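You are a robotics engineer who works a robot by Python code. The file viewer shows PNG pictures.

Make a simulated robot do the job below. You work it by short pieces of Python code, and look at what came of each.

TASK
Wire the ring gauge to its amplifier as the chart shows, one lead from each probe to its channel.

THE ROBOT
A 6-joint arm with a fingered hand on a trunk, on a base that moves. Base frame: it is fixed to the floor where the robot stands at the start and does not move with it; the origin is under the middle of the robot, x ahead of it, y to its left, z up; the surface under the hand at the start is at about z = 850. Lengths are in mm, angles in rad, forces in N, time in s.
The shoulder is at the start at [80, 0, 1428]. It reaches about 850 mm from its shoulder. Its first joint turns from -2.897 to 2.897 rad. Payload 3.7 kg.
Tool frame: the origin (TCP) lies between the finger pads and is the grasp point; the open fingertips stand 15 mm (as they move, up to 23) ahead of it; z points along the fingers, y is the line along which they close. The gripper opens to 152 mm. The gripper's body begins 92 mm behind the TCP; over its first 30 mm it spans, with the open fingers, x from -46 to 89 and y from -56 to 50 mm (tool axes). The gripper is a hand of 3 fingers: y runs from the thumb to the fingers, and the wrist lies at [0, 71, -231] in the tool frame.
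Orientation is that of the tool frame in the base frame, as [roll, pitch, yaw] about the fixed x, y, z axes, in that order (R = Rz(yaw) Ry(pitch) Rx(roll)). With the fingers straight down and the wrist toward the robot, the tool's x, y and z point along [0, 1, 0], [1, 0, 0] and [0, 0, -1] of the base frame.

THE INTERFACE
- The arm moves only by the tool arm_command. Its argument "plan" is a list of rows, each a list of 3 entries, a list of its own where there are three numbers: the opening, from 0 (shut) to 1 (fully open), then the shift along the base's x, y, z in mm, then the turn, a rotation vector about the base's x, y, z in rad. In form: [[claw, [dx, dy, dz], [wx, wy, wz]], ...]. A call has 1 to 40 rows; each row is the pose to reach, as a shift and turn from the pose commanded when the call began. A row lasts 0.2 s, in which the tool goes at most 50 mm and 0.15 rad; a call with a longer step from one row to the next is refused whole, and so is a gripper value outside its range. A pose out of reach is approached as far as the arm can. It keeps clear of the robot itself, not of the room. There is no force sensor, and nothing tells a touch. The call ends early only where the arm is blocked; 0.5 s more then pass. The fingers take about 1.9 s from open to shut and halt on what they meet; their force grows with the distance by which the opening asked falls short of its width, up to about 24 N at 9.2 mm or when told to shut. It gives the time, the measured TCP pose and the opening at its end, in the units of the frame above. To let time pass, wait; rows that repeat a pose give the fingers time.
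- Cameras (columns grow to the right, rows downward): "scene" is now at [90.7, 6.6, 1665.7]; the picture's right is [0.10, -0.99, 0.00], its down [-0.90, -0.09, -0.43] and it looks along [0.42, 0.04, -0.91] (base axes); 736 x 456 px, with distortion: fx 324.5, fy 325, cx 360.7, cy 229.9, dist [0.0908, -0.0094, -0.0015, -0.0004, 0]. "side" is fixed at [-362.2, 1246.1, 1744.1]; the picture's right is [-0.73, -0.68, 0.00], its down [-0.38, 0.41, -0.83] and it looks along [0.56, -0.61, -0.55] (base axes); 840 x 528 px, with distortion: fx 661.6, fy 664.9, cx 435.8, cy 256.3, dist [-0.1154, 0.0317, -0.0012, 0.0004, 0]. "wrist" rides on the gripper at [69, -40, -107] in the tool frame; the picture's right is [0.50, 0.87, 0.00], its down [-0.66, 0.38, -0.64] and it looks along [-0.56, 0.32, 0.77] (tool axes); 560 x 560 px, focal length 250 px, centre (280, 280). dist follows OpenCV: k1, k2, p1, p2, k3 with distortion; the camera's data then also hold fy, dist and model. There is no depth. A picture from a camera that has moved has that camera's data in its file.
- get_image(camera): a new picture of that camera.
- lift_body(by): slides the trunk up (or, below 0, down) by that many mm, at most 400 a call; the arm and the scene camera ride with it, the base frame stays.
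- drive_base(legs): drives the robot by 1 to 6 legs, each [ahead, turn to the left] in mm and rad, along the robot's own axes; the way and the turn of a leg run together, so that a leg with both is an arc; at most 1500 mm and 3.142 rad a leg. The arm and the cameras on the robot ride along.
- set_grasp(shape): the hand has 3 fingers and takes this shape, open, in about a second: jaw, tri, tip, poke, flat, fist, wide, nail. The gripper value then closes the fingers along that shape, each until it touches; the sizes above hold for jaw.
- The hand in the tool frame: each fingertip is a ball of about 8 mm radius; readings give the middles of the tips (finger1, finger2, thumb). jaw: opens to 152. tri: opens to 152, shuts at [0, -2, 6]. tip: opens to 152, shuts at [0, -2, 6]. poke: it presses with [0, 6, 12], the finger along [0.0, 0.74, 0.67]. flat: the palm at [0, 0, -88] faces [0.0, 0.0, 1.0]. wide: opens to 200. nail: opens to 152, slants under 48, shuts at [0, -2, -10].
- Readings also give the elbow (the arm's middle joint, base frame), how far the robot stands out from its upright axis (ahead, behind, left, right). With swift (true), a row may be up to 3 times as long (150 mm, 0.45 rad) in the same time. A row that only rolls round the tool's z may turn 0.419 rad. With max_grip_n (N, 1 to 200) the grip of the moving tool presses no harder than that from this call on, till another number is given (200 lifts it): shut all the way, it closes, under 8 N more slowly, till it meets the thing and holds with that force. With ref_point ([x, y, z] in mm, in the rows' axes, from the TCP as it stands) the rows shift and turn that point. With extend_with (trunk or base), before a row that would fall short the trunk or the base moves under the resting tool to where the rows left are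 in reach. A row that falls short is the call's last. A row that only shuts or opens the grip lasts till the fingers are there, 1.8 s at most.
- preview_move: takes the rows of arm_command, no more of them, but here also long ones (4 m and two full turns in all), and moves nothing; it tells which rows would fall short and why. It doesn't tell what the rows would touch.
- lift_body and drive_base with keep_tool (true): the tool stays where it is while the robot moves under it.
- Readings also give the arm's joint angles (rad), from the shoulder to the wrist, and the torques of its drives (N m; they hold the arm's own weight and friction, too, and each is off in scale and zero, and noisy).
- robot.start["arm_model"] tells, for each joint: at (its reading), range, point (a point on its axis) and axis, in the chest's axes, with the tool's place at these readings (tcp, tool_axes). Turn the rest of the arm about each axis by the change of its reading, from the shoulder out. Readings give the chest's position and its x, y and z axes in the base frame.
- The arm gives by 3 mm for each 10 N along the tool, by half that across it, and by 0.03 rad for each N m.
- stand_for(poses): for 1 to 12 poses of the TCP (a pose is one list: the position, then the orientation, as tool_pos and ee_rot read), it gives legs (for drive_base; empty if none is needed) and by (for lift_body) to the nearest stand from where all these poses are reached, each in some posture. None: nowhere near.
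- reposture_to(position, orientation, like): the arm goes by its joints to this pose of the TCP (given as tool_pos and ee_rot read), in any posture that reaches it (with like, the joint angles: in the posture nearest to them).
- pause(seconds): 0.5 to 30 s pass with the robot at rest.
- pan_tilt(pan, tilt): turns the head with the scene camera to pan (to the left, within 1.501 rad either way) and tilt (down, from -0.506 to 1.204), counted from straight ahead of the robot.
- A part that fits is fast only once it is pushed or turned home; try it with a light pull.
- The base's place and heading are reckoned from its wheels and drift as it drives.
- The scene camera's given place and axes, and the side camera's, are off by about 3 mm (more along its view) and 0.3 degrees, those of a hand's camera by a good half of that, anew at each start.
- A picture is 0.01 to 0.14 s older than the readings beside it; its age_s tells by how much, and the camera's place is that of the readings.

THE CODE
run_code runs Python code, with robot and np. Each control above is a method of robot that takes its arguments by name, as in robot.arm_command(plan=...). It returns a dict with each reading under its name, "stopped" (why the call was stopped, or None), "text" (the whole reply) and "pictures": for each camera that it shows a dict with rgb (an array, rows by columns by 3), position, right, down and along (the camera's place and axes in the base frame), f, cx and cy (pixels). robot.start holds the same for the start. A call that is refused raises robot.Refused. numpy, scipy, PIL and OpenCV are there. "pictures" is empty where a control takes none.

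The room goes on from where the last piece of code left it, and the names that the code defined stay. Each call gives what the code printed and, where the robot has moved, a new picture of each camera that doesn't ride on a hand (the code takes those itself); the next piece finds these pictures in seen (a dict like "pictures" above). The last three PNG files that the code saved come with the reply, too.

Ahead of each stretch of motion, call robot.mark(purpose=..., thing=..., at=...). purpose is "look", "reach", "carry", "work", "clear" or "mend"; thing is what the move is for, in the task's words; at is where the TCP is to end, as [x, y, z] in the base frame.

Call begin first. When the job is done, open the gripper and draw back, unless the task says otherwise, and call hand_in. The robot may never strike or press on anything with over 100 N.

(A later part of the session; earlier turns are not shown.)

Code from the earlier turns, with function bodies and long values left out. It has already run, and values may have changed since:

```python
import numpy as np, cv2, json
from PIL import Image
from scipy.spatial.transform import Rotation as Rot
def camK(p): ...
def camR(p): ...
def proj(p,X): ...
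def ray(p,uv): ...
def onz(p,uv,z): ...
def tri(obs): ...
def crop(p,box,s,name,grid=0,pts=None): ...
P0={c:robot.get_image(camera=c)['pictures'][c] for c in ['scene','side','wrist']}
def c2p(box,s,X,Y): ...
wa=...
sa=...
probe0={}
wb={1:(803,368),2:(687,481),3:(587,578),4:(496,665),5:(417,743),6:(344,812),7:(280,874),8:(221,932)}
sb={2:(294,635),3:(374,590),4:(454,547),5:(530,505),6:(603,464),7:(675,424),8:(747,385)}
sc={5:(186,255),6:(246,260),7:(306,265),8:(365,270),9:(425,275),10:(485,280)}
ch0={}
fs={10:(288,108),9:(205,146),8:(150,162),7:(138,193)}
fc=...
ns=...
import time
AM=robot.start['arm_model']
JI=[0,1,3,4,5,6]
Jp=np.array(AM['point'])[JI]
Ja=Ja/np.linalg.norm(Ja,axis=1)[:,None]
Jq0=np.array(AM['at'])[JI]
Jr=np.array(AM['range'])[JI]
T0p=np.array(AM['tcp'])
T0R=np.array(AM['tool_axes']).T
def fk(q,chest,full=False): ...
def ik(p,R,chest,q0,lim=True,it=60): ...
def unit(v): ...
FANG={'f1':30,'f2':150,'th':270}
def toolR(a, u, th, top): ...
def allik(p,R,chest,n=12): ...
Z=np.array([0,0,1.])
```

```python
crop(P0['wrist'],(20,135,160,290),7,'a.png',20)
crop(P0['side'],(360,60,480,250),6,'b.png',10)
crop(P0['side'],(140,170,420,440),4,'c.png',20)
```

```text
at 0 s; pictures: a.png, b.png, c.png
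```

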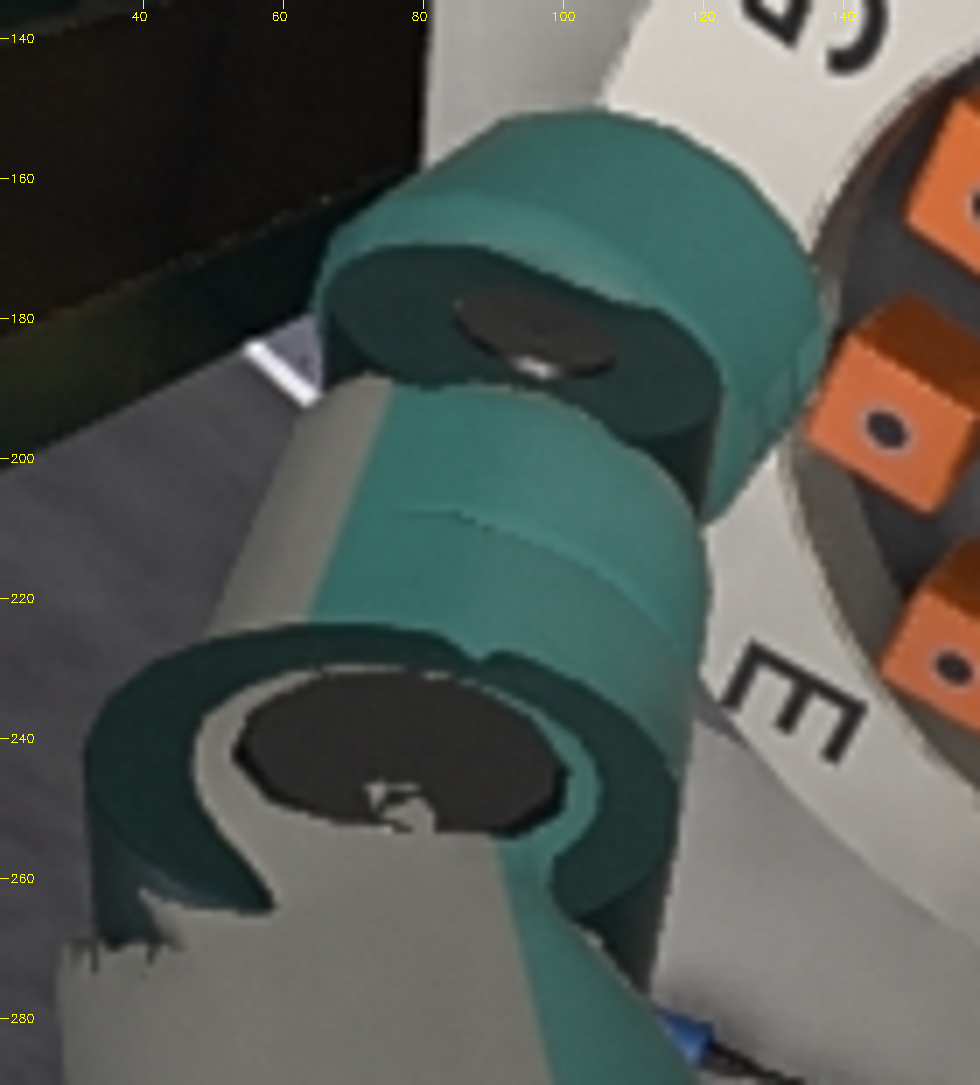

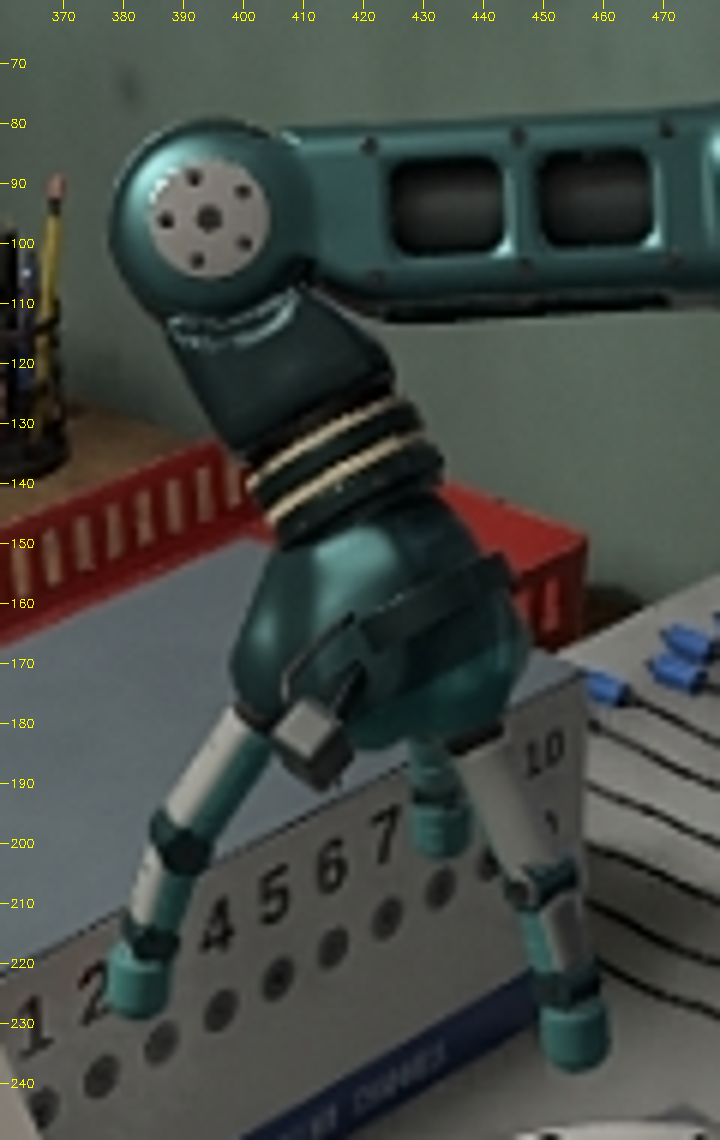

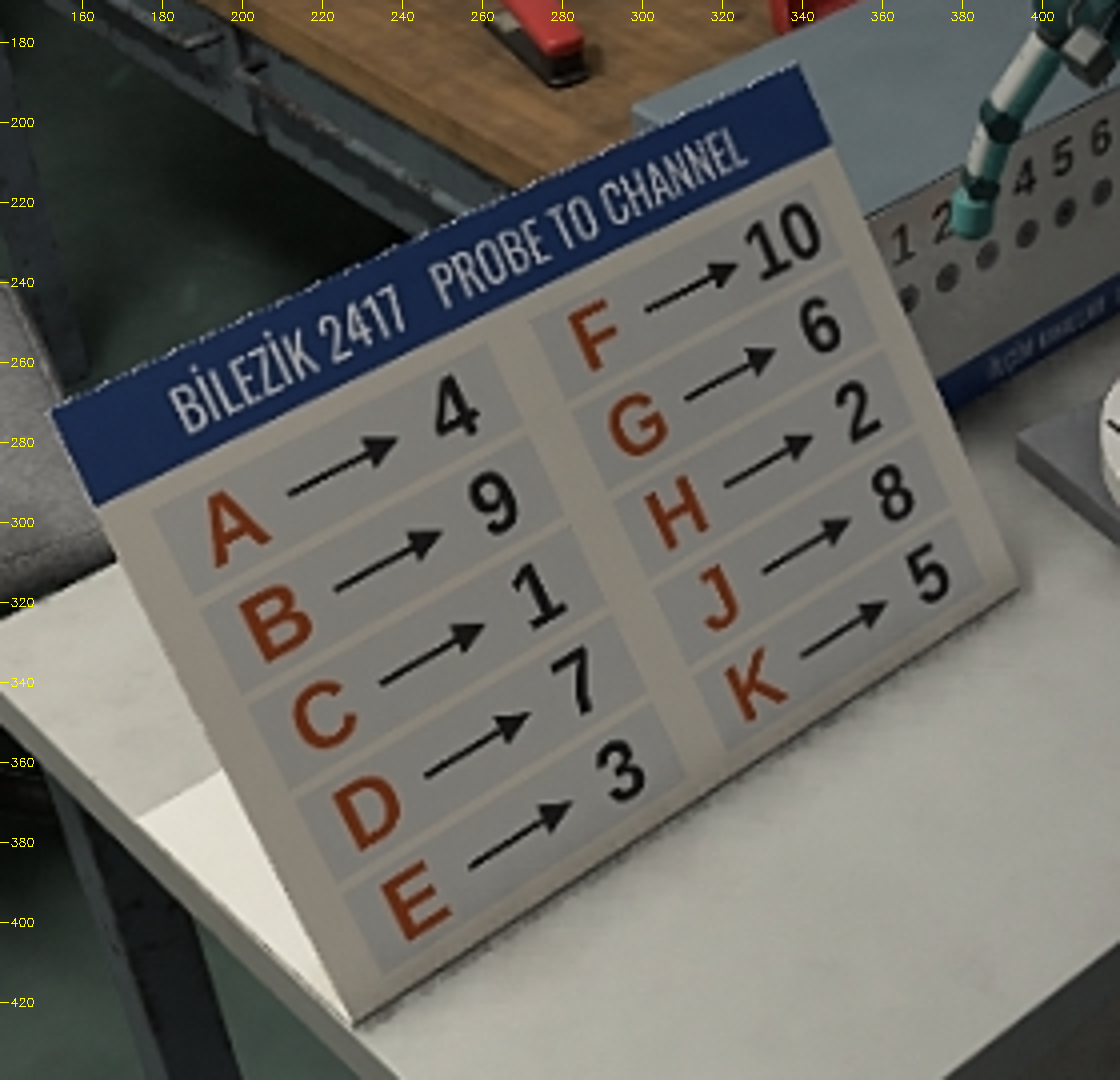

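```python
CHART=dict(A=4,B=9,C=1,D=7,E=3,F=10,G=6,H=2,J=8,K=5)
WT=np.array([0,71.0,-231.0])
# analytic-ish IK through wrist centre (fast): solve 3 joints numerically in closed form
Wc0=T0p+T0R@np.array([0,70.7,-230.6])
sh=Jp[1]; 
def ikall(p,R,chest,margin=0.0):
    W=p+R@np.array([0,70.7,-230.6])-chest-sh
    W0=Wc0-sh; E0=Jp[2]-sh
    az0=np.arctan2(W0[1],W0[0]); az=np.arctan2(W[1],W[0])
    q1=Jq0[0]-(az-az0)
    d0=np.array([np.cos(az0),np.sin(az0),0])
    e2=np.array([E0@d0,E0[2]]); w2=np.array([W0@d0,W0[2]]); f2=w2-e2
    L1=np.linalg.norm(e2);L2=np.linalg.norm(f2)
    a1=np.arctan2(e2[1],e2[0]);a2=np.arctan2(f2[1],f2[0])
    r=np.hypot(W[0],W[1]);D=np.hypot(r,W[2])
    c=(D*D-L1*L1-L2*L2)/(2*L1*L2)
    if abs(c)>1: return []
    out=[]
    for sg in (1,-1):
        b=sg*np.arccos(c); A1=np.arctan2(W[2],r)-np.arctan2(L2*np.sin(b),L1+L2*np.cos(b))
        q2=Jq0[1]+(A1-a1); q3=Jq0[2]+(b-(a2-a1))
        if not(Jr[1,0]+margin<=q2<=Jr[1,1]-margin and Jr[2,0]+margin<=q3<=Jr[2,1]-margin): continue
        R3=Rot.from_rotvec(Ja[0]*(q1-Jq0[0]))*Rot.from_rotvec(Ja[1]*(q2-Jq0[1]))*Rot.from_rotvec(Ja[2]*(q3-Jq0[2]))
        M=R3.as_matrix().T@R@T0R.T   # = R4 R5 R6 (deltas)
        fl=M@Ja[5]; ang=np.arccos(np.clip(fl@Ja[3],-1,1))
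        for q5 in (-ang,ang):
            R5=Rot.from_rotvec(Ja[4]*(q5-Jq0[4])).as_matrix()
            v=R5@Ja[5]; v=v-Ja[3]*(v@Ja[3]); w=fl-Ja[3]*(fl@Ja[3])
            d4=np.arctan2(np.cross(v,w)@Ja[3],v@w)
            R6=(Rot.from_rotvec(Ja[3]*d4).as_matrix()@R5).T@M
            d6=Rot.from_matrix(R6).as_rotvec()@Ja[5]
            wr=lambda x:(x+np.pi)%(2*np.pi)-np.pi
            q=np.array([q1,q2,q3,wr(Jq0[3]+d4),q5,wr(Jq0[5]+d6)])
            if np.all(q>=Jr[:,0]+margin) and np.all(q<=Jr[:,1]-margin): out.append(q)
    return out
ch=np.array([-0.8,0.7,1230]); R=toolR((1,0,0),Z,33,'f1'); s=ikall(np.array([785,60,858.]),R,ch); print(s,[fk(q,ch)[0] for q in s])
for nm,p,hd in [('near1',(305,100,858),180),('near5',(312,-70,858),180),('near10',(305,-241,858),180),('drag210',(330,60,858),210),('drag235',(330,60,858),235),('drag235b',(330,-150,858),235)]:
    a=(np.cos(np.radians(hd)),np.sin(np.radians(hd)),0)
    for top in ['f1','f2','th']:
        for th in (30,40,50):
            o=[(cz,ikall(np.array(p,float),toolR(a,Z,th,top),np.array([-0.8,0.7,cz]))) for cz in range(1150,1480,40)]
            o=[(cz,s) for cz,s in o if s]
            if o: print(nm,top,th,[cz for cz,s in o],o[-1][1][0])
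```

```text
[array([ 0.  ,  0.79,  0.9 ,  0.65, -1.18,  0.64])] [array([785.01,  60.  , 857.99])]
near1 f1 40 [1430, 1470] [-0.4   0.53  0.53 -0.38 -1.7  -1.89]
near1 f1 50 [1430, 1470] [-0.43  0.31  1.01 -0.43 -1.82 -1.88]
near1 f2 30 [1390, 1430] [-0.09  0.46  0.7   0.65 -1.72  2.42]
near1 f2 40 [1390, 1430, 1470] [-0.1   0.35  0.84  0.63 -1.6   2.35]
near1 f2 50 [1350, 1390, 1430, 1470] [-0.11  0.19  1.19  0.62 -1.6   2.37]
near5 f1 30 [1390, 1430] [ 0.02  0.49  0.64 -0.61 -1.74 -2.35]
near5 f1 40 [1390, 1430, 1470] [ 0.02  0.38  0.8  -0.6  -1.63 -2.28]
near5 f1 50 [1390, 1430, 1470] [ 0.03  0.21  1.17 -0.6  -1.64 -2.3 ]
near5 f2 40 [1430, 1470] [ 0.33  0.5   0.58  0.42 -1.7   1.96]
near5 f2 50 [1430, 1470] [ 0.36  0.29  1.04  0.46 -1.8   1.95]
near10 f1 30 [1310, 1350, 1390] [ 0.42  0.55  0.72 -0.79 -1.59 -2.72]
near10 f1 40 [1350, 1390, 1430, 1470] [ 0.44  0.62  0.34 -0.79 -1.23 -2.43]
near10 f1 50 [1350, 1390, 1430, 1470] [ 0.48  0.34  0.96 -0.68 -1.32 -2.61]
near10 f2 40 [1390] [ 0.67  0.73  0.48  0.21 -1.92  1.69]
near10 f2 50 [1430] [ 0.72  0.6   0.68  0.27 -1.87  1.59]
drag210 f1 30 [1390, 1430] [-0.49  0.61  0.41 -0.61 -1.64 -2.29]
drag210 f1 40 [1390, 1430, 1470] [-0.49  0.45  0.67 -0.6  -1.58 -2.26]
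drag210 f1 50 [1390, 1430, 1470] [-0.49  0.26  1.09 -0.6  -1.62 -2.29]
drag210 f2 30 [1390] [-0.22  0.57  0.67  0.43 -1.98  2.13]
drag210 f2 40 [1430] [-0.2   0.45  0.84  0.44 -1.89  2.05]
drag210 f2 50 [1430, 1470] [-0.17  0.35  0.95  0.46 -1.77  1.94]
drag235 f1 30 [1350, 1390, 1430] [-0.67  0.37  0.86 -0.75 -1.66 -2.61]
drag235 f1 40 [1310, 1350, 1390, 1430, 1470] [-0.65  0.28  0.96 -0.7  -1.51 -2.53]
drag235 f1 50 [1310, 1350, 1390, 1430, 1470] [-0.62  0.14  1.26 -0.66 -1.48 -2.56]
drag235 f2 40 [1430, 1470] [-0.37  0.57  0.43  0.26 -1.71  1.71]
drag235 f2 50 [1470] [-0.32  0.34  0.96  0.32 -1.88  1.68]
drag235b f1 30 [1190, 1230, 1270, 1310, 1350, 1470] [-0.11  0.13  1.05 -0.91 -1.23 -2.92]
drag235b f1 40 [1190, 1230, 1270, 1310, 1350] [-0.04 -0.03  1.83 -0.69 -1.53  2.93]
drag235b f1 50 [1230, 1270, 1310, 1350, 1390] [ 0.06 -0.08  1.83 -0.54 -1.36  2.96]
drag235b f2 30 [1430] [ 0.09  0.45  0.72 -0.18 -2.    1.37]
drag235b f2 40 [1470] [ 0.15  0.41  0.74 -0.1  -1.89  1.26]
drag235b f2 50 [1470] [ 0.23  0.3   1.02 -0.02 -1.98  1.12]
drag235b th 50 [1470] [-0.04  0.48  0.4  -0.99 -1.93 -0.71]
at 0 s; pictures: none, as the robot has not moved
```

```python
def pose(r): return np.array(r['tool_pos'],float),Rot.from_euler('xyz',r['ee_rot']).as_matrix()
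r0=robot.get_image(camera='wrist'); print(r0.keys())
p,R=pose(robot.start)
tips=np.array(robot.start['fingertips'])
def ball(p,c,rad,n=24):
    v=unit(c-p['position']); e1=unit(np.cross(v,[0.3,0.2,1])); e2=np.cross(v,e1)
    return proj(p,[c+rad*(np.cos(t)*e1+np.sin(t)*e2) for t in np.linspace(0,2*np.pi,n,endpoint=False)])
pts=np.vstack([ball(P0['wrist'],p+R@t,8) for t in tips])
crop(P0['wrist'],(40,130,520,420),3,'a.png',20,pts)
crop(P0['wrist'],(240,320,320,420),10,'b.png',20,pts)
print('chart top right',tri([(P0['side'],c2p((140,170),4,797,62)),(P0['scene'],(125,99))]))
for yy in (491,): 
    v=ray(P0['side'],c2p((140,170),4,797,62))[0]; print(P0['side']['position']+v*(yy-P0['side']['position'][1])/v[1])
print('table right edge',onz(P0['scene'],[(482,135),(488,240),(492,300)],850))
print('wall/floor',onz(P0['scene'],[(490,152),(497,250),(500,305)],0))
print('switch',tri([(P0['side'],(690,92)),(P0['scene'],(609,298))]))
```

```text
dict_keys(['stopped', 'text', 'taken', 'pictures'])
chart top right (array([ 562.37,  530.28, 1150.18]), [array([-2.3 , -3.17]), array([1.73, 4.15])])
[ 606.37  491.   1112.65]
table right edge [[ 839.19 -298.99  850.  ]
 [ 477.75 -298.92  850.  ]
 [ 314.78 -297.9   850.  ]]
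wall/floor [[1488.04 -660.98    0.  ]
 [ 826.32 -661.05    0.  ]
 [ 527.5  -652.27    0.  ]]
switch (array([ 238.55, -330.83, 1191.13]), [array([-2.  , -0.44]), array([1.94, 3.52])])
at 0 s; pictures: a.png, b.png
```

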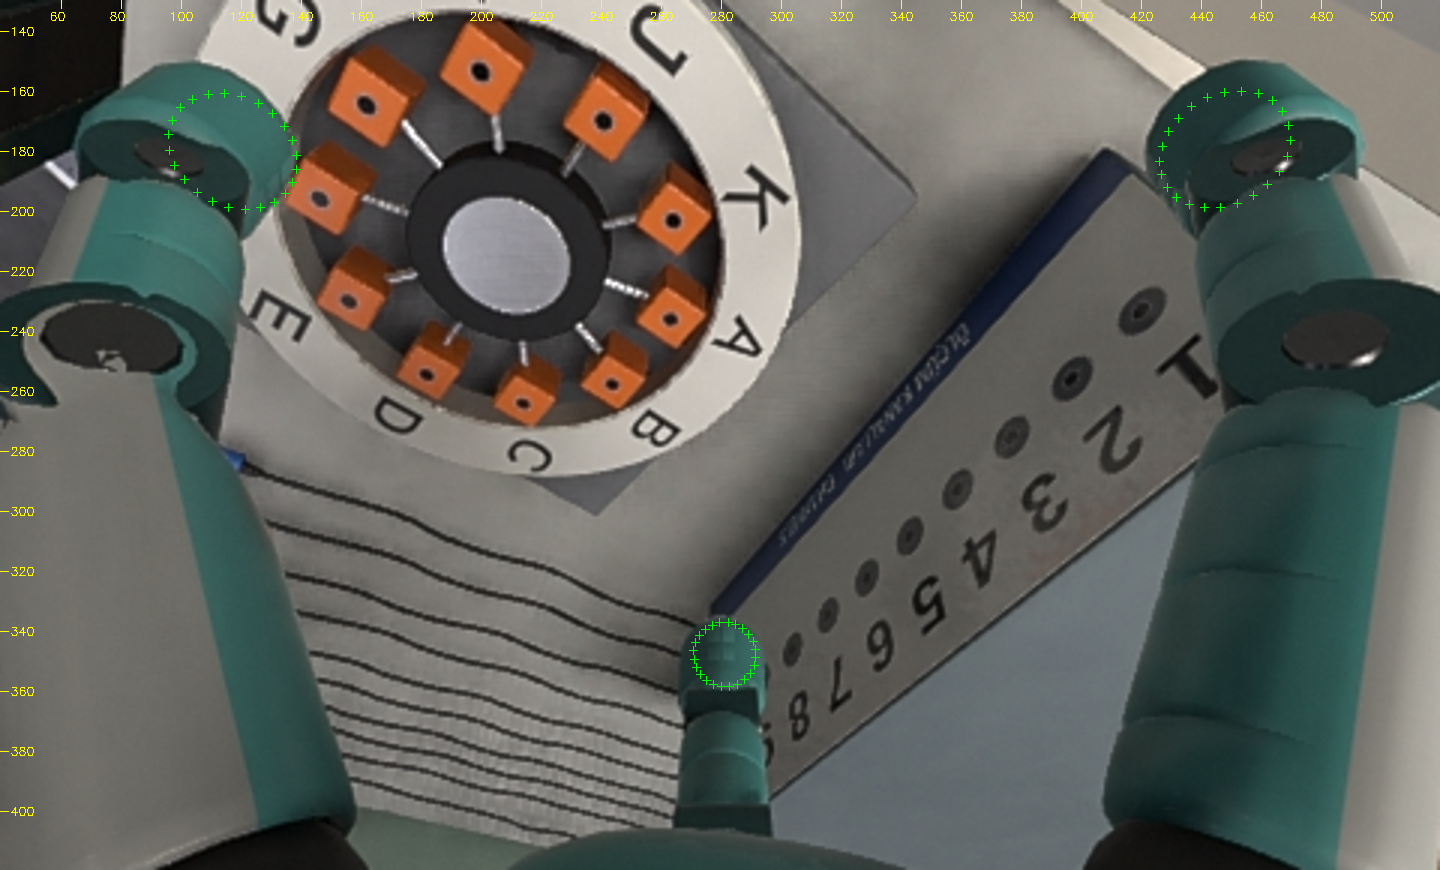

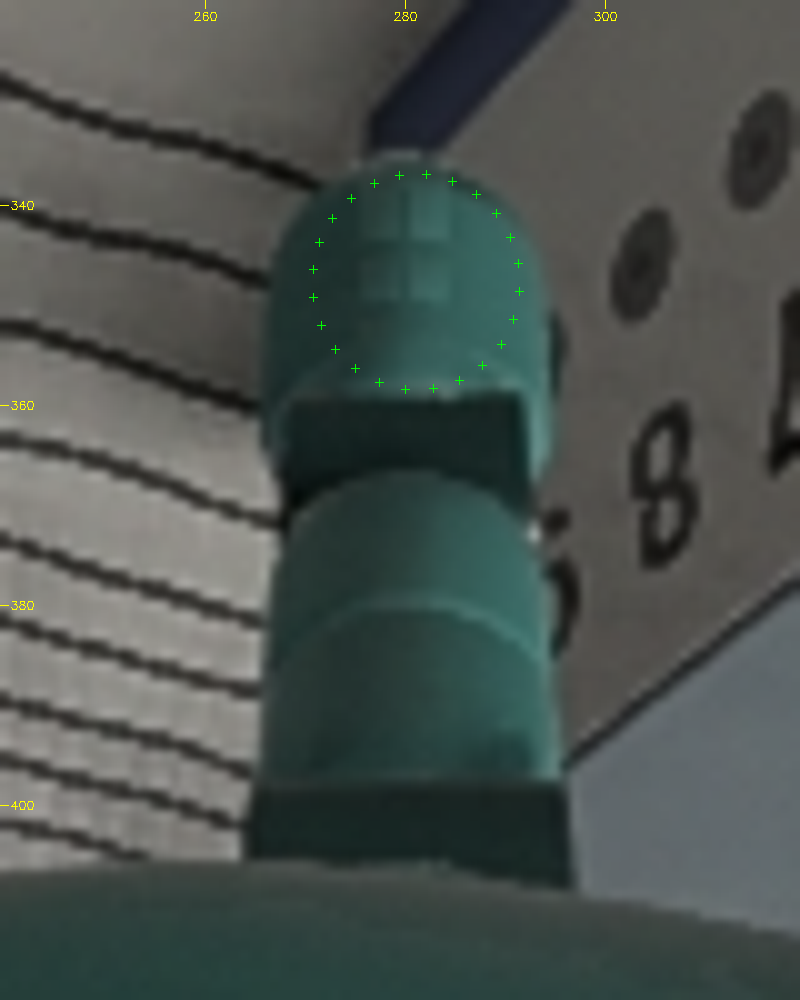

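```python
from scipy.spatial.transform import Slerp
S=dict(p=np.array([443.1,403.9,1065.0]),R=np.array([[0,1,0],[1,0,0],[0,0,-1.]]).T,g=1.0,last=robot.start)
LOG=[]; VIEWS=[]
def path(wps,step=40,rstep=0.13,ease=True,start=None):
    # wps: list of (p,R,g); piecewise linear, corners rounded; returns list of poses, one per row
    w=[start or (S['p'],S['R'],S['g'])]+[(np.array(p,float),R,g) for p,R,g in wps]
    seg=[max(np.linalg.norm(b[0]-a[0])/step,Rot.from_matrix(b[1]@a[1].T).magnitude()/rstep,abs(b[2]-a[2])/0.1,1e-3) for a,b in zip(w,w[1:])]
    cum=np.r_[0,np.cumsum(seg)]; L=cum[-1]
    def at(s):
        s=np.clip(s,0,L); i=min(np.searchsorted(cum,s,'right')-1,len(seg)-1); f=(s-cum[i])/seg[i]; a,b=w[i],w[i+1]
        return a[0]+f*(b[0]-a[0]),Rot.from_rotvec(f*Rot.from_matrix(b[1]@a[1].T).as_rotvec()).as_matrix()@a[1],a[2]+f*(b[2]-a[2])
    if ease and L>2.5:
        n=int(np.ceil(L+1.0)); v=np.ones(n); v[0]=0.55; v[-1]=0.45
    else:
        n=int(np.ceil(L-1e-6)); v=np.ones(max(n,1))
    return [at(s) for s in np.cumsum(v)/v.sum()*L]
def rows(ps,start=None):
    p0,R0,_=start or (S['p'],S['R'],S['g'])
    return [[float(np.clip(g,0,1)),[float(x) for x in p-p0],[float(x) for x in Rot.from_matrix(R@R0.T).as_rotvec()]] for p,R,g in ps]
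def qof(r): return np.array(r['joint angles'])[JI]
def chk(ps,chest=None,verbose=False):
    chest=np.array(S['last']['chest position']) if chest is None else chest
    q=qof(S['last']); bad=[]
    for i,(p,R,g) in enumerate(ps):
        s=ikall(p,R,chest)
        if not s: bad.append(i); 
        else:
            qn=min(s,key=lambda x:np.abs(x-q).max()); 
            if np.abs(qn-q).max()>0.5: bad.append(('jump',i))
            q=qn
        if verbose: print(i,p,q if s else None)
    return bad,q
def run(ps,quiet=False,**kw):
    for i in range(0,len(ps),40):
        part=ps[i:i+40]
        r=robot.arm_command(plan=rows(part),**kw); S['last']=r; LOG.append(r)
        S['p'],S['R'],S['g']=part[-1]
        p,R=pose(r); er=Rot.from_matrix(R@S['R'].T).as_rotvec()
        if r['stopped'] or not quiet:
            print('t',r['clock'],'tcp',p,'err',p-S['p'],'rot mrad',er*1000,'gap',r['finger_gap'],'q',qof(r),'chest',r['chest position'][2],'stopped',r['stopped'])
        if r['stopped']: print(r['text']); break
    return r
def go(wps,step=40,rstep=0.13,ease=True,**kw): return run(path(wps,step,rstep,ease),**kw)
def snap(name=None,cam='wrist'):
    p=robot.get_image(camera=cam)['pictures'][cam]; p['r']=S['last']
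    if cam=='wrist': VIEWS.append(p)
    if name: Image.fromarray(p['rgb']).resize((p['rgb'].shape[1]*2,p['rgb'].shape[0]*2),Image.BICUBIC).save(name)
    return p
P0['wrist']['r']=robot.start; VIEWS.append(P0['wrist'])
Tf1=np.array([np.cos(np.pi/6),0.5,0]); 
PIN=-10.25*Tf1+np.array([0,0,13.0])   # provisional pinch point in the tool frame
for th in (33,35,37,40):
    R=toolR((-1,0,0),Z,th,'f1'); p=np.array([310,100,858])-R@PIN
    print(th,[cz for cz in range(1380,1480,5) if ikall(p,R,np.array([-0.8,0.7,cz]),0.02)])
R1=toolR((-1,0,0),Z,37,'f1'); pre=np.array([310,100,858+70])-R1@PIN
ps=path([(pre,R1,0.25)]); print(len(ps),chk(ps,verbose=True))
print(robot.preview_move(plan=rows(ps))['text'])
```

```text
33 [1420, 1425, 1430, 1435, 1440, 1445]
35 [1425, 1430, 1435, 1440, 1445, 1450, 1455]
37 [1430, 1435, 1440, 1445, 1450, 1455, 1460, 1465, 1470]
40 [1435, 1440, 1445, 1450, 1455, 1460, 1465, 1470, 1475]
0 [ 439.16  394.61 1061.3 ] None
1 [ 432.    377.73 1054.58] None
2 [ 424.84  360.85 1047.86] None
3 [ 417.68  343.96 1041.14] None
4 [ 410.52  327.08 1034.42] None
5 [ 403.36  310.2  1027.69] None
6 [ 396.2   293.31 1020.97] None
7 [ 389.04  276.43 1014.25] None
8 [ 381.88  259.55 1007.53] None
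9 [ 374.72  242.66 1000.81] None
10 [367.56 225.78 994.09] None
11 [360.4  208.9  987.36] None
12 [353.24 192.01 980.64] None
13 [346.08 175.13 973.92] None
14 [338.92 158.25 967.2 ] None
15 [331.76 141.36 960.48] None
16 [324.6  124.48 953.76] None
17 [317.44 107.6  947.03] None
18 [314.21 100.   944.01] None
19 ([0, 1, 2, 3, 4, 5, 6, 7, 8, 9, 10, 11, 12, 13, 14, 15, 16, 17, 18], array([-0.75,  1.23,  0.28,  0.5 , -2.01,  0.85]))
would fall short: row 2, 3, 4, 5, 6, 7, 8, 9, 10, 11, 12, 13, 14, 15, 16, 17, 18, 19 (row 2: joint 3 at its end (1 is at the shoulder); short by 21.0 mm and 0.122 rad; no clear posture reaches the last pose from here; with extend_with the robot looks for a place from which the rows are in reach)
fingertips at the last pose, as now bent (base frame): [[259.0, 100.0, 1008.0], [335.0, 173.0, 907.0], [335.0, 27.0, 908.0]]
at 0 s; pictures: scene, side
```

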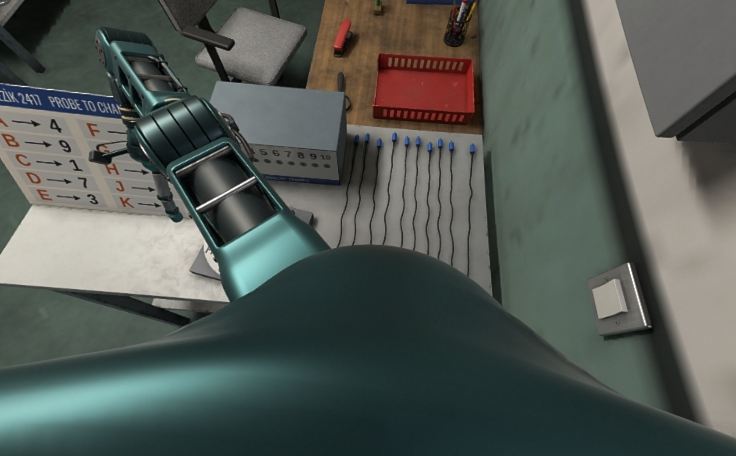

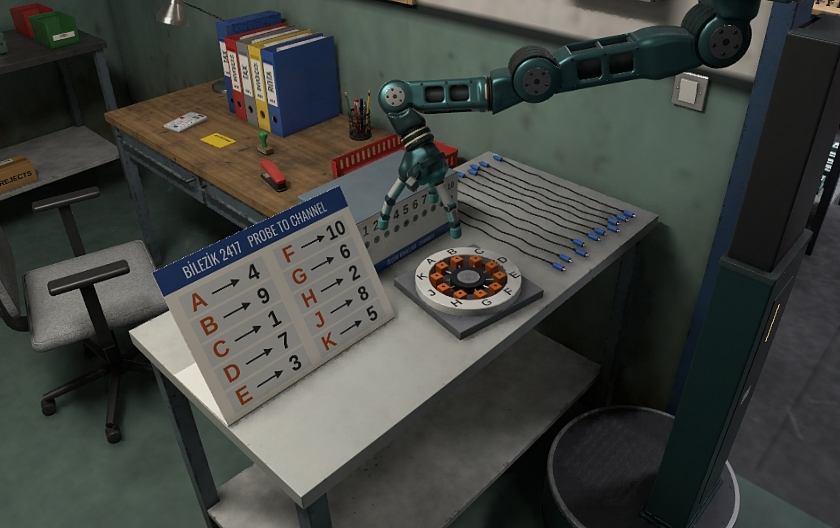

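```python
def band(xy,R,cz,m=0.02):
    zz=[z for z in range(800,1250,5) if ikall(np.array([xy[0],xy[1],z])-R@PIN,R,np.array([-0.8,0.7,cz]),m)]
    return (zz[0],zz[-1]) if zz else None
for y in (100,59,11,-70,-150,-241):
    print(y,[(th,band((310,y),toolR((-1,0,0),Z,th,'f1'),1450)) for th in (30,35,45,60,80,100,125)])
for hd in (170,190,200,220):
    a=(np.cos(np.radians(hd)),np.sin(np.radians(hd)),0)
    print(hd,[(th,band((310,100),toolR(a,Z,th,'f1'),1450)) for th in (30,35,45,60,80,100,125)])
print('probes')
for k in 'ACFH':
    for hd in range(90,360,30):
        h=(np.cos(np.radians(hd)),np.sin(np.radians(hd)),0); R=toolR(-Z,h,35,'f1')
        s=ikall(probe0[k]+[0,0,25]-R@PIN,R,np.array([-0.8,0.7,1450]))
        print(k,hd,band(probe0[k][:2],R,1450),s[:1])
```

```text
100 [(30, (880, 895)), (35, (850, 880)), (45, (800, 865)), (60, (800, 865)), (80, (800, 900)), (100, (800, 955)), (125, (800, 975))]
59 [(30, (870, 890)), (35, (840, 880)), (45, (800, 870)), (60, (800, 880)), (80, (800, 925)), (100, (800, 995)), (125, (800, 1045))]
11 [(30, (860, 895)), (35, (830, 885)), (45, (800, 880)), (60, (800, 900)), (80, (800, 960)), (100, (800, 1015)), (125, (800, 1035))]
-70 [(30, (850, 920)), (35, (825, 915)), (45, (800, 920)), (60, (800, 945)), (80, (800, 1010)), (100, (800, 1005)), (125, (800, 1025))]
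-150 [(30, (860, 960)), (35, (830, 960)), (45, (800, 970)), (60, (800, 995)), (80, (800, 1045)), (100, (800, 1025)), (125, (800, 1040))]
-241 [(30, (890, 985)), (35, (860, 980)), (45, (805, 970)), (60, (800, 980)), (80, (800, 1020)), (100, (800, 1105)), (125, (800, 1100))]
170 [(30, (880, 890)), (35, (850, 875)), (45, (800, 855)), (60, (800, 850)), (80, (800, 875)), (100, (800, 905)), (125, (800, 885))]
190 [(30, (885, 905)), (35, (850, 890)), (45, (800, 875)), (60, (800, 885)), (80, (800, 930)), (100, (800, 1005)), (125, (800, 1060))]
200 [(30, (880, 910)), (35, (850, 900)), (45, (800, 890)), (60, (800, 905)), (80, (800, 960)), (100, (800, 1035)), (125, (800, 1040))]
220 [(30, (860, 925)), (35, (830, 920)), (45, (800, 925)), (60, (800, 950)), (80, (800, 1010)), (100, (800, 1010)), (125, (800, 1025))]
probes
A 90 None []
A 120 None []
A 150 (995, 995) []
A 180 (860, 1145) [array([-1.08,  0.46,  1.01, -1.09, -1.69, -0.82])]
A 210 (800, 1245) [array([-0.97,  0.17,  1.46, -1.05, -1.19, -1.25])]
A 240 (800, 1245) [array([-0.7 ,  0.06,  1.6 , -0.5 , -0.63, -1.99])]
A 270 (800, 1245) [array([-0.44,  0.17,  1.45,  0.69, -0.68,  2.94])]
A 300 (865, 1155) [array([-0.33,  0.48,  0.98,  1.11, -1.1 ,  2.28])]
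A 330 (1005, 1245) []
C 90 None []
C 120 None []
C 150 (880, 895) []
C 180 (800, 1095) [array([-1.08,  0.19,  1.44, -1.11, -1.76, -0.95])]
C 210 (800, 1245) [array([-0.94, -0.07,  1.75, -1.02, -1.19, -1.32])]
C 240 (800, 1200) [array([-0.58, -0.16,  1.84, -0.33, -0.6 , -2.19])]
C 270 (800, 1245) [array([-0.27, -0.01,  1.68,  0.79, -0.83,  2.82])]
C 300 (815, 1140) [array([-0.19,  0.28,  1.31,  1.08, -1.28,  2.33])]
C 330 (910, 1235) [array([-0.24,  0.68,  0.62,  1.09, -1.57,  1.85])]
F 90 None []
F 120 None []
F 150 (890, 890) []
F 180 (800, 910) []
F 210 (800, 1220) [array([-1.34, -0.06,  1.73, -1.11, -1.54, -1.11])]
F 240 (800, 1135) [array([-1.04, -0.25,  1.91, -0.83, -0.84, -1.59])]
F 270 (800, 1160) [array([-0.6 , -0.21,  1.87, -2.67,  0.62,  0.06])]
F 300 (800, 1245) [array([-0.41,  0.03,  1.63,  1.01, -1.13,  2.51])]
F 330 (830, 1180) [array([-0.42,  0.34,  1.21,  1.11, -1.52,  2.15])]
H 90 None []
H 120 None []
H 150 None []
H 180 (875, 975) [array([-1.32,  0.52,  0.91, -1.03, -1.88, -0.65])]
H 210 (800, 1245) [array([-1.28,  0.18,  1.44, -1.1 , -1.46, -1.09])]
H 240 (800, 1245) [array([-1.05, -0.02,  1.68, -0.84, -0.85, -1.59])]
H 270 (800, 1245) [array([-0.73,  0.01,  1.65,  0.29, -0.57, -2.88])]
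H 300 (805, 1245) [array([-0.54,  0.24,  1.36,  0.99, -0.98,  2.53])]
H 330 (900, 1240) [array([-0.52,  0.62,  0.71,  1.15, -1.34,  2.01])]
at 0 s; pictures: none, as the robot has not moved
```

```python
def handsph(g):
    rc=11+76*g; o=[]
    for an in (30,150,270):
        d=np.array([np.cos(np.radians(an)),np.sin(np.radians(an)),0])
        for z,r,rad in [(5,rc,11),(-10,rc,11),(-30,0.75*rc+0.25*35+3,12),(-50,0.52*rc+0.48*35+5,13),(-72,0.25*rc+0.75*35+3,13)]:
            o.append(np.r_[d*r+[0,0,z],rad])
    o+= [[0,0,-115,48],[0,15,-165,38],[0,43,-198,36],[0,71,-231,38],[75,-43,-114,20],[55,-32,-135,14]]
    return np.array(o,float)
def sdbox(P,lo,hi):
    d=np.maximum(lo-P,P-hi); return np.linalg.norm(np.maximum(d,0),axis=1)+np.minimum(d.max(1),0)
def sdcyl(P,c,r,z1):
    d=np.c_[np.linalg.norm(P[:,:2]-c,axis=1)-r,P[:,2]-z1]; return np.linalg.norm(np.maximum(d,0),axis=1)+np.minimum(d.max(1),0)
GC=np.array([396,317.])
def obst(P):
    n=unit([-0.866,0,0.5]); e=np.array([0.5,0,0.866]); Q=P-[452,491,850]
    C=np.c_[Q@n,Q[:,1],Q@e]
    return dict(table=sdbox(P,np.array([237,-298,800]),np.array([835,910,851])),amp=sdbox(P,np.array([600,122,850]),np.array([790,465,1010])),
      gauge=sdcyl(P,GC,118,901),chart=sdbox(C,np.array([-150,0,0]),np.array([0,420,315])),wall=P[:,1]+338,
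      basket=sdbox(P,np.array([860,-290,800]),np.array([1100,20,920])))
def clear(p,R,g,q=None,chest=None):
    H=handsph(g); P=H[:,:3]@R.T+p; rad=H[:,3]
    if q is not None:
        _,_,pts,_=fk(q,chest,True); W=p+R@WT
        A=[pts[2]+(W-pts[2])*f for f in np.linspace(0,1,7)]+[pts[1]+(pts[2]-pts[1])*f for f in np.linspace(0.3,1,5)]
        P=np.vstack([P,A]); rad=np.r_[rad,[42]*7,[50]*5]
    return {k:(v-rad).min() for k,v in obst(P).items()}
def jpath(qs,gs,chest,step=42,rstep=0.135,q0=None,ease=True):
    # smooth joint-space path through qs; returns poses, one per row
    from scipy.interpolate import PchipInterpolator as PI
    qs=[qof(S['last']) if q0 is None else q0]+list(qs); gs=[S['g']]+list(gs)
    Q=np.c_[np.array(qs),gs]; d=np.r_[0,np.cumsum(np.abs(np.diff(Q[:,:6],axis=0)).max(1)+1e-3)]
    f=PI(d,Q); s=np.linspace(0,d[-1],400); D=f(s); Ps=[fk(x[:6],chest) for x in D]
    ds=[max(np.linalg.norm(b[0]-a[0])/step,Rot.from_matrix(b[1]@a[1].T).magnitude()/rstep,np.abs(y-x)[:6].max()/0.2) for a,b,x,y in zip(Ps,Ps[1:],D,D[1:])]
    cum=np.r_[0,np.cumsum(ds)]; L=cum[-1]; n=int(np.ceil(L+1)); v=np.ones(n); v[0]=0.55; v[-1]=0.45
    X=f(np.interp(np.cumsum(v)/v.sum()*L,cum,s))
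    return [fk(x[:6],chest)+(x[6],) for x in X],X[:,:6]
def report(ps,Q=None,chest=None,every=1):
    for i,(p,R,g) in enumerate(ps):
        if i%every and i!=len(ps)-1: continue
        c=clear(p,R,g,None if Q is None else Q[i],chest); k=sorted(c,key=c.get)[:2]
        print(i,p.round(0),'z',R[:,2],'g%.2f'%g,[(x,round(c[x])) for x in k],'' if Q is None else Q[i])
ch=np.array([-0.8,0.7,1465.])
Rg=toolR((-1,0,0),Z,35,'f1')
print(band((310,100),Rg,1465),band((310,100),Rg,1455))
qpre=ikall(np.array([318,100,888])-Rg@PIN,Rg,ch)[0]; print(qpre)
qv=np.array([-0.5,0.75,0.5,-0.1,-1.9,-1.0])
ps,Q=jpath([qv,qpre],[0.3,0.22],ch); report(ps,Q,ch)
```

```text
(865, 895) (855, 885)
[-0.37  0.57  0.61 -0.38 -1.88 -2.  ]
0 [ 448.  398. 1086.] z [ 0.01  0.03 -1.  ] g0.94 [('chart', 79), ('amp', 115)] [-0.74  1.2   0.3   0.47 -2.    0.74]
1 [ 457.  386. 1057.] z [ 0.03  0.09 -1.  ] g0.84 [('chart', 75), ('amp', 91)] [-0.71  1.14  0.32  0.4  -1.99  0.56]
2 [ 462.  373. 1032.] z [ 0.03  0.14 -0.99] g0.74 [('amp', 77), ('chart', 78)] [-0.68  1.09  0.34  0.34 -1.97  0.37]
3 [ 464.  360. 1009.] z [ 0.01  0.19 -0.98] g0.66 [('amp', 75), ('gauge', 86)] [-0.66  1.04  0.36  0.28 -1.96  0.19]
4 [462. 346. 989.] z [-0.02  0.23 -0.97] g0.58 [('gauge', 65), ('amp', 78)] [-0.64  0.99  0.38  0.22 -1.95  0.02]
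5 [457. 331. 971.] z [-0.06  0.27 -0.96] g0.51 [('gauge', 46), ('amp', 82)] [-0.61  0.94  0.4   0.16 -1.94 -0.16]
6 [450. 316. 954.] z [-0.11  0.3  -0.95] g0.45 [('gauge', 30), ('table', 80)] [-0.59  0.9   0.42  0.11 -1.93 -0.33]
7 [441. 299. 940.] z [-0.17  0.31 -0.93] g0.40 [('gauge', 15), ('table', 65)] [-0.57  0.86  0.44  0.06 -1.92 -0.5 ]
8 [430. 281. 928.] z [-0.24  0.32 -0.92] g0.36 [('gauge', 3), ('table', 53)] [-0.54  0.82  0.46  0.   -1.91 -0.66]
9 [417. 263. 918.] z [-0.31  0.32 -0.9 ] g0.33 [('gauge', -8), ('table', 42)] [-0.52  0.79  0.48 -0.05 -1.91 -0.82]
10 [404. 243. 910.] z [-0.39  0.3  -0.87] g0.30 [('gauge', -16), ('table', 34)] [-0.5   0.75  0.5  -0.1  -1.9  -0.99]
11 [390. 223. 904.] z [-0.47  0.28 -0.84] g0.28 [('gauge', -23), ('table', 27)] [-0.48  0.72  0.52 -0.14 -1.9  -1.15]
12 [376. 201. 900.] z [-0.54  0.25 -0.8 ] g0.26 [('gauge', -27), ('table', 23)] [-0.46  0.69  0.53 -0.19 -1.89 -1.31]
13 [363. 179. 898.] z [-0.62  0.2  -0.76] g0.25 [('gauge', -10), ('table', 21)] [-0.44  0.66  0.55 -0.24 -1.89 -1.46]
14 [350. 157. 897.] z [-0.68  0.15 -0.71] g0.23 [('gauge', 11), ('table', 20)] [-0.42  0.63  0.57 -0.28 -1.88 -1.62]
15 [338. 134. 899.] z [-0.74  0.09 -0.66] g0.23 [('table', 22), ('gauge', 31)] [-0.4   0.61  0.59 -0.32 -1.88 -1.78]
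16 [327. 111. 902.] z [-0.8   0.03 -0.6 ] g0.22 [('table', 25), ('gauge', 49)] [-0.38  0.58  0.61 -0.37 -1.88 -1.93]
17 [323. 100. 904.] z [-0.82 -0.   -0.57] g0.22 [('table', 28), ('gauge', 58)] [-0.37  0.57  0.61 -0.38 -1.88 -2.  ]
at 0 s; pictures: none, as the robot has not moved
```

```python
from scipy.optimize import minimize
from scipy.interpolate import PchipInterpolator as PI
def plan_via(q0,q1,g0,g1,chest,want=30,extra=None,nv=1,init=None,ends=0.22):
    def traj(x):
        Q=np.vstack([q0,x.reshape(nv,6),q1]); d=np.r_[0,np.cumsum(np.abs(np.diff(Q,axis=0)).max(1)+1e-3)]
        return PI(d,Q)(np.linspace(0,d[-1],19))
    s=np.linspace(0,1,19); G=g1+(g0-g1)*np.clip(1-s*1.7,0,1)
    def cl(q,g):
        p,R=fk(q,chest); c=clear(p,R,g,q,chest)
        if extra: c.update(extra(p,R,g))
        return p,R,np.array(list(c.values()))
    c0=cl(q0,g0)[2]; c1=cl(q1,g1)[2]
    def cost(x):
        T=traj(x); J=0; prev=None
        for q,si,g in zip(T,s,G):
            p,R,c=cl(q,g)
            need=np.minimum(want,np.minimum(c0+want*si/ends,c1+want*(1-si)/ends))
            J+=(np.maximum(need-c,0)**2).sum()*0.5
            J+=3000*(np.maximum(Jr[:,0]+0.03-q,0).sum()+np.maximum(q-Jr[:,1]+0.03,0).sum())*(0<si<1)+3000*max(0.3-q[2],0)*(0<si<1)
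            if prev is not None: J+=np.linalg.norm(p-prev[0])**2/25+ (100*np.linalg.norm(q-prev[1]))**2/25
            prev=(p,q)
        return J
    x0=np.array([q0+(q1-q0)*(i+1)/(nv+1) for i in range(nv)]).ravel() if init is None else np.ravel(init)
    r=minimize(cost,x0,method='L-BFGS-B',options=dict(maxiter=25,eps=1e-3))
    return list(r.x.reshape(nv,6))
ch=np.array([-0.8,0.7,1460.])
qpre=ikall(np.array([320,100,886])-Rg@PIN,Rg,ch)[0]; print(qpre)
t=time.time(); v=plan_via(qof(S['last']),qpre,1,0.22,ch,want=35,nv=2); print(time.time()-t,v)
ps,Q=jpath(v+[qpre],[0.5,0.25,0.22],ch); report(ps,Q,ch)
```

```text
[-0.37  0.57  0.62 -0.39 -1.89 -2.01]
12.204189538955688 [array([-0.54,  1.  ,  0.34,  0.22, -1.89, -0.11]), array([-0.41,  0.91,  0.3 , -0.31, -1.98, -1.13])]
0 [ 453.  398. 1080.] z [ 0.01  0.05 -1.  ] g0.93 [('chart', 73), ('amp', 109)] [-0.72  1.2   0.29  0.48 -1.99  0.74]
1 [ 469.  384. 1051.] z [ 0.03  0.13 -0.99] g0.81 [('chart', 64), ('amp', 79)] [-0.67  1.14  0.31  0.44 -1.95  0.54]
2 [ 481.  368. 1025.] z [ 0.04  0.2  -0.98] g0.70 [('amp', 62), ('chart', 69)] [-0.63  1.09  0.33  0.38 -1.92  0.35]
3 [ 488.  349. 1003.] z [ 0.03  0.26 -0.97] g0.61 [('amp', 56), ('gauge', 79)] [-0.59  1.04  0.34  0.32 -1.9   0.16]
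4 [490. 331. 987.] z [ 0.01  0.3  -0.95] g0.53 [('amp', 55), ('gauge', 62)] [-0.56  1.01  0.34  0.26 -1.89 -0.03]
5 [489. 313. 976.] z [-0.04  0.32 -0.95] g0.47 [('gauge', 51), ('amp', 55)] [-0.53  0.99  0.34  0.19 -1.89 -0.2 ]
6 [486. 288. 967.] z [-0.09  0.31 -0.95] g0.42 [('gauge', 43), ('amp', 55)] [-0.5   0.97  0.34  0.1  -1.91 -0.36]
7 [481. 261. 960.] z [-0.15  0.28 -0.95] g0.37 [('gauge', 38), ('amp', 57)] [-0.48  0.96  0.33  0.   -1.92 -0.52]
8 [474. 233. 956.] z [-0.22  0.24 -0.95] g0.33 [('gauge', 36), ('amp', 60)] [-0.46  0.95  0.32 -0.1  -1.94 -0.67]
9 [465. 207. 954.] z [-0.29  0.19 -0.94] g0.29 [('gauge', 36), ('amp', 65)] [-0.44  0.94  0.31 -0.19 -1.96 -0.82]
10 [452. 186. 952.] z [-0.38  0.15 -0.91] g0.27 [('gauge', 37), ('amp', 67)] [-0.42  0.93  0.3  -0.26 -1.97 -0.97]
11 [436. 171. 951.] z [-0.46  0.13 -0.88] g0.25 [('gauge', 36), ('amp', 70)] [-0.41  0.91  0.3  -0.31 -1.98 -1.11]
12 [419. 161. 949.] z [-0.54  0.13 -0.83] g0.24 [('gauge', 33), ('table', 69)] [-0.4   0.89  0.31 -0.33 -1.98 -1.25]
13 [403. 151. 943.] z [-0.61  0.12 -0.78] g0.24 [('gauge', 31), ('table', 63)] [-0.39  0.85  0.34 -0.34 -1.97 -1.39]
14 [386. 141. 936.] z [-0.68  0.1  -0.73] g0.23 [('gauge', 33), ('table', 56)] [-0.38  0.8   0.39 -0.36 -1.96 -1.54]
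15 [369. 129. 927.] z [-0.73  0.08 -0.68] g0.23 [('gauge', 40), ('table', 47)] [-0.38  0.74  0.45 -0.37 -1.94 -1.68]
16 [351. 118. 916.] z [-0.77  0.05 -0.64] g0.22 [('table', 38), ('gauge', 49)] [-0.37  0.67  0.52 -0.38 -1.92 -1.82]
17 [333. 106. 906.] z [-0.81  0.02 -0.59] g0.22 [('table', 29), ('gauge', 54)] [-0.37  0.6   0.59 -0.39 -1.9  -1.95]
18 [325. 100. 902.] z [-0.82 -0.   -0.57] g0.22 [('table', 26), ('gauge', 57)] [-0.37  0.57  0.62 -0.39 -1.89 -2.01]
at 0 s; pictures: none, as the robot has not moved
```

```python
def lift(by):
    z0=S['last']['chest position'][2]
    r=robot.lift_body(by=float(by)); S['last']=r; LOG.append(r)
    S['p']=S['p']+[0,0,r['chest position'][2]-z0]
    print('lift',r['clock'],r['tool_pos'],'err',np.array(r['tool_pos'])-S['p'],r['chest position'],r['stopped']); return r
robot.mark(purpose='reach',thing='near plug of lead 1',at=[313,100,874])
lift(33); snap()
print(robot.preview_move(plan=rows(ps))['text'])
r=run(ps[:5]); print(r['fingertips']); snap('a.png')
r=run(ps[5:9]); print(r['fingertips']); snap('b.png')
r=run(ps[9:14]); print(r['fingertips']); snap('c.png')
```

```text
lift 1.1 [443.6, 404.3, 1099.7] err [0.5 0.4 1. ] [1.5, -0.4, 1460.5] None
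would fall short: row 18, 19 (row 18: joint 3 at its end (1 is at the shoulder); short by 25.0 mm and 0.14 rad; another posture of the arm reaches the last pose; with extend_with the robot looks for a place from which the rows are in reach)
fingertips at the last pose, as now bent (base frame): [[271.0, 100.0, 967.0], [344.0, 173.0, 864.0], [344.0, 27.0, 864.0]]
t 2.8 tcp [489.7 332.5 987.4] err [-0.37  1.24  0.46] rot mrad [-0.03 -2.06  3.84] gap 86.3 q [-0.56  1.01  0.34  0.26 -1.89 -0.03] chest 1461.0 stopped None
[[42.6, 24.7, 5.5], [-42.2, 25.5, 5.9], [0.1, -52.0, 5.6]]
t 4.1 tcp [475.2 230.6 956.5] err [ 0.93 -2.75  0.54] rot mrad [5.13 2.87 0.26] gap 48.8 q [-0.45  0.92  0.39 -0.1  -1.98 -0.68] chest 1460.3 stopped None
[[26.2, 14.9, 5.0], [-26.1, 15.4, 6.0], [0.6, -32.4, 6.7]]
t 5.6 tcp [401.9 150.2 945. ] err [-0.92 -1.06  1.58] rot mrad [ 1.92  0.68 -1.89] gap 36.0 q [-0.39  0.82  0.39 -0.35 -2.   -1.4 ] chest 1460.3 stopped None
[[21.9, 12.6, 5.4], [-22.1, 12.8, 6.1], [-0.6, -26.6, 5.9]]
at 6 s; pictures: scene, side, a.png, b.png, c.png
```

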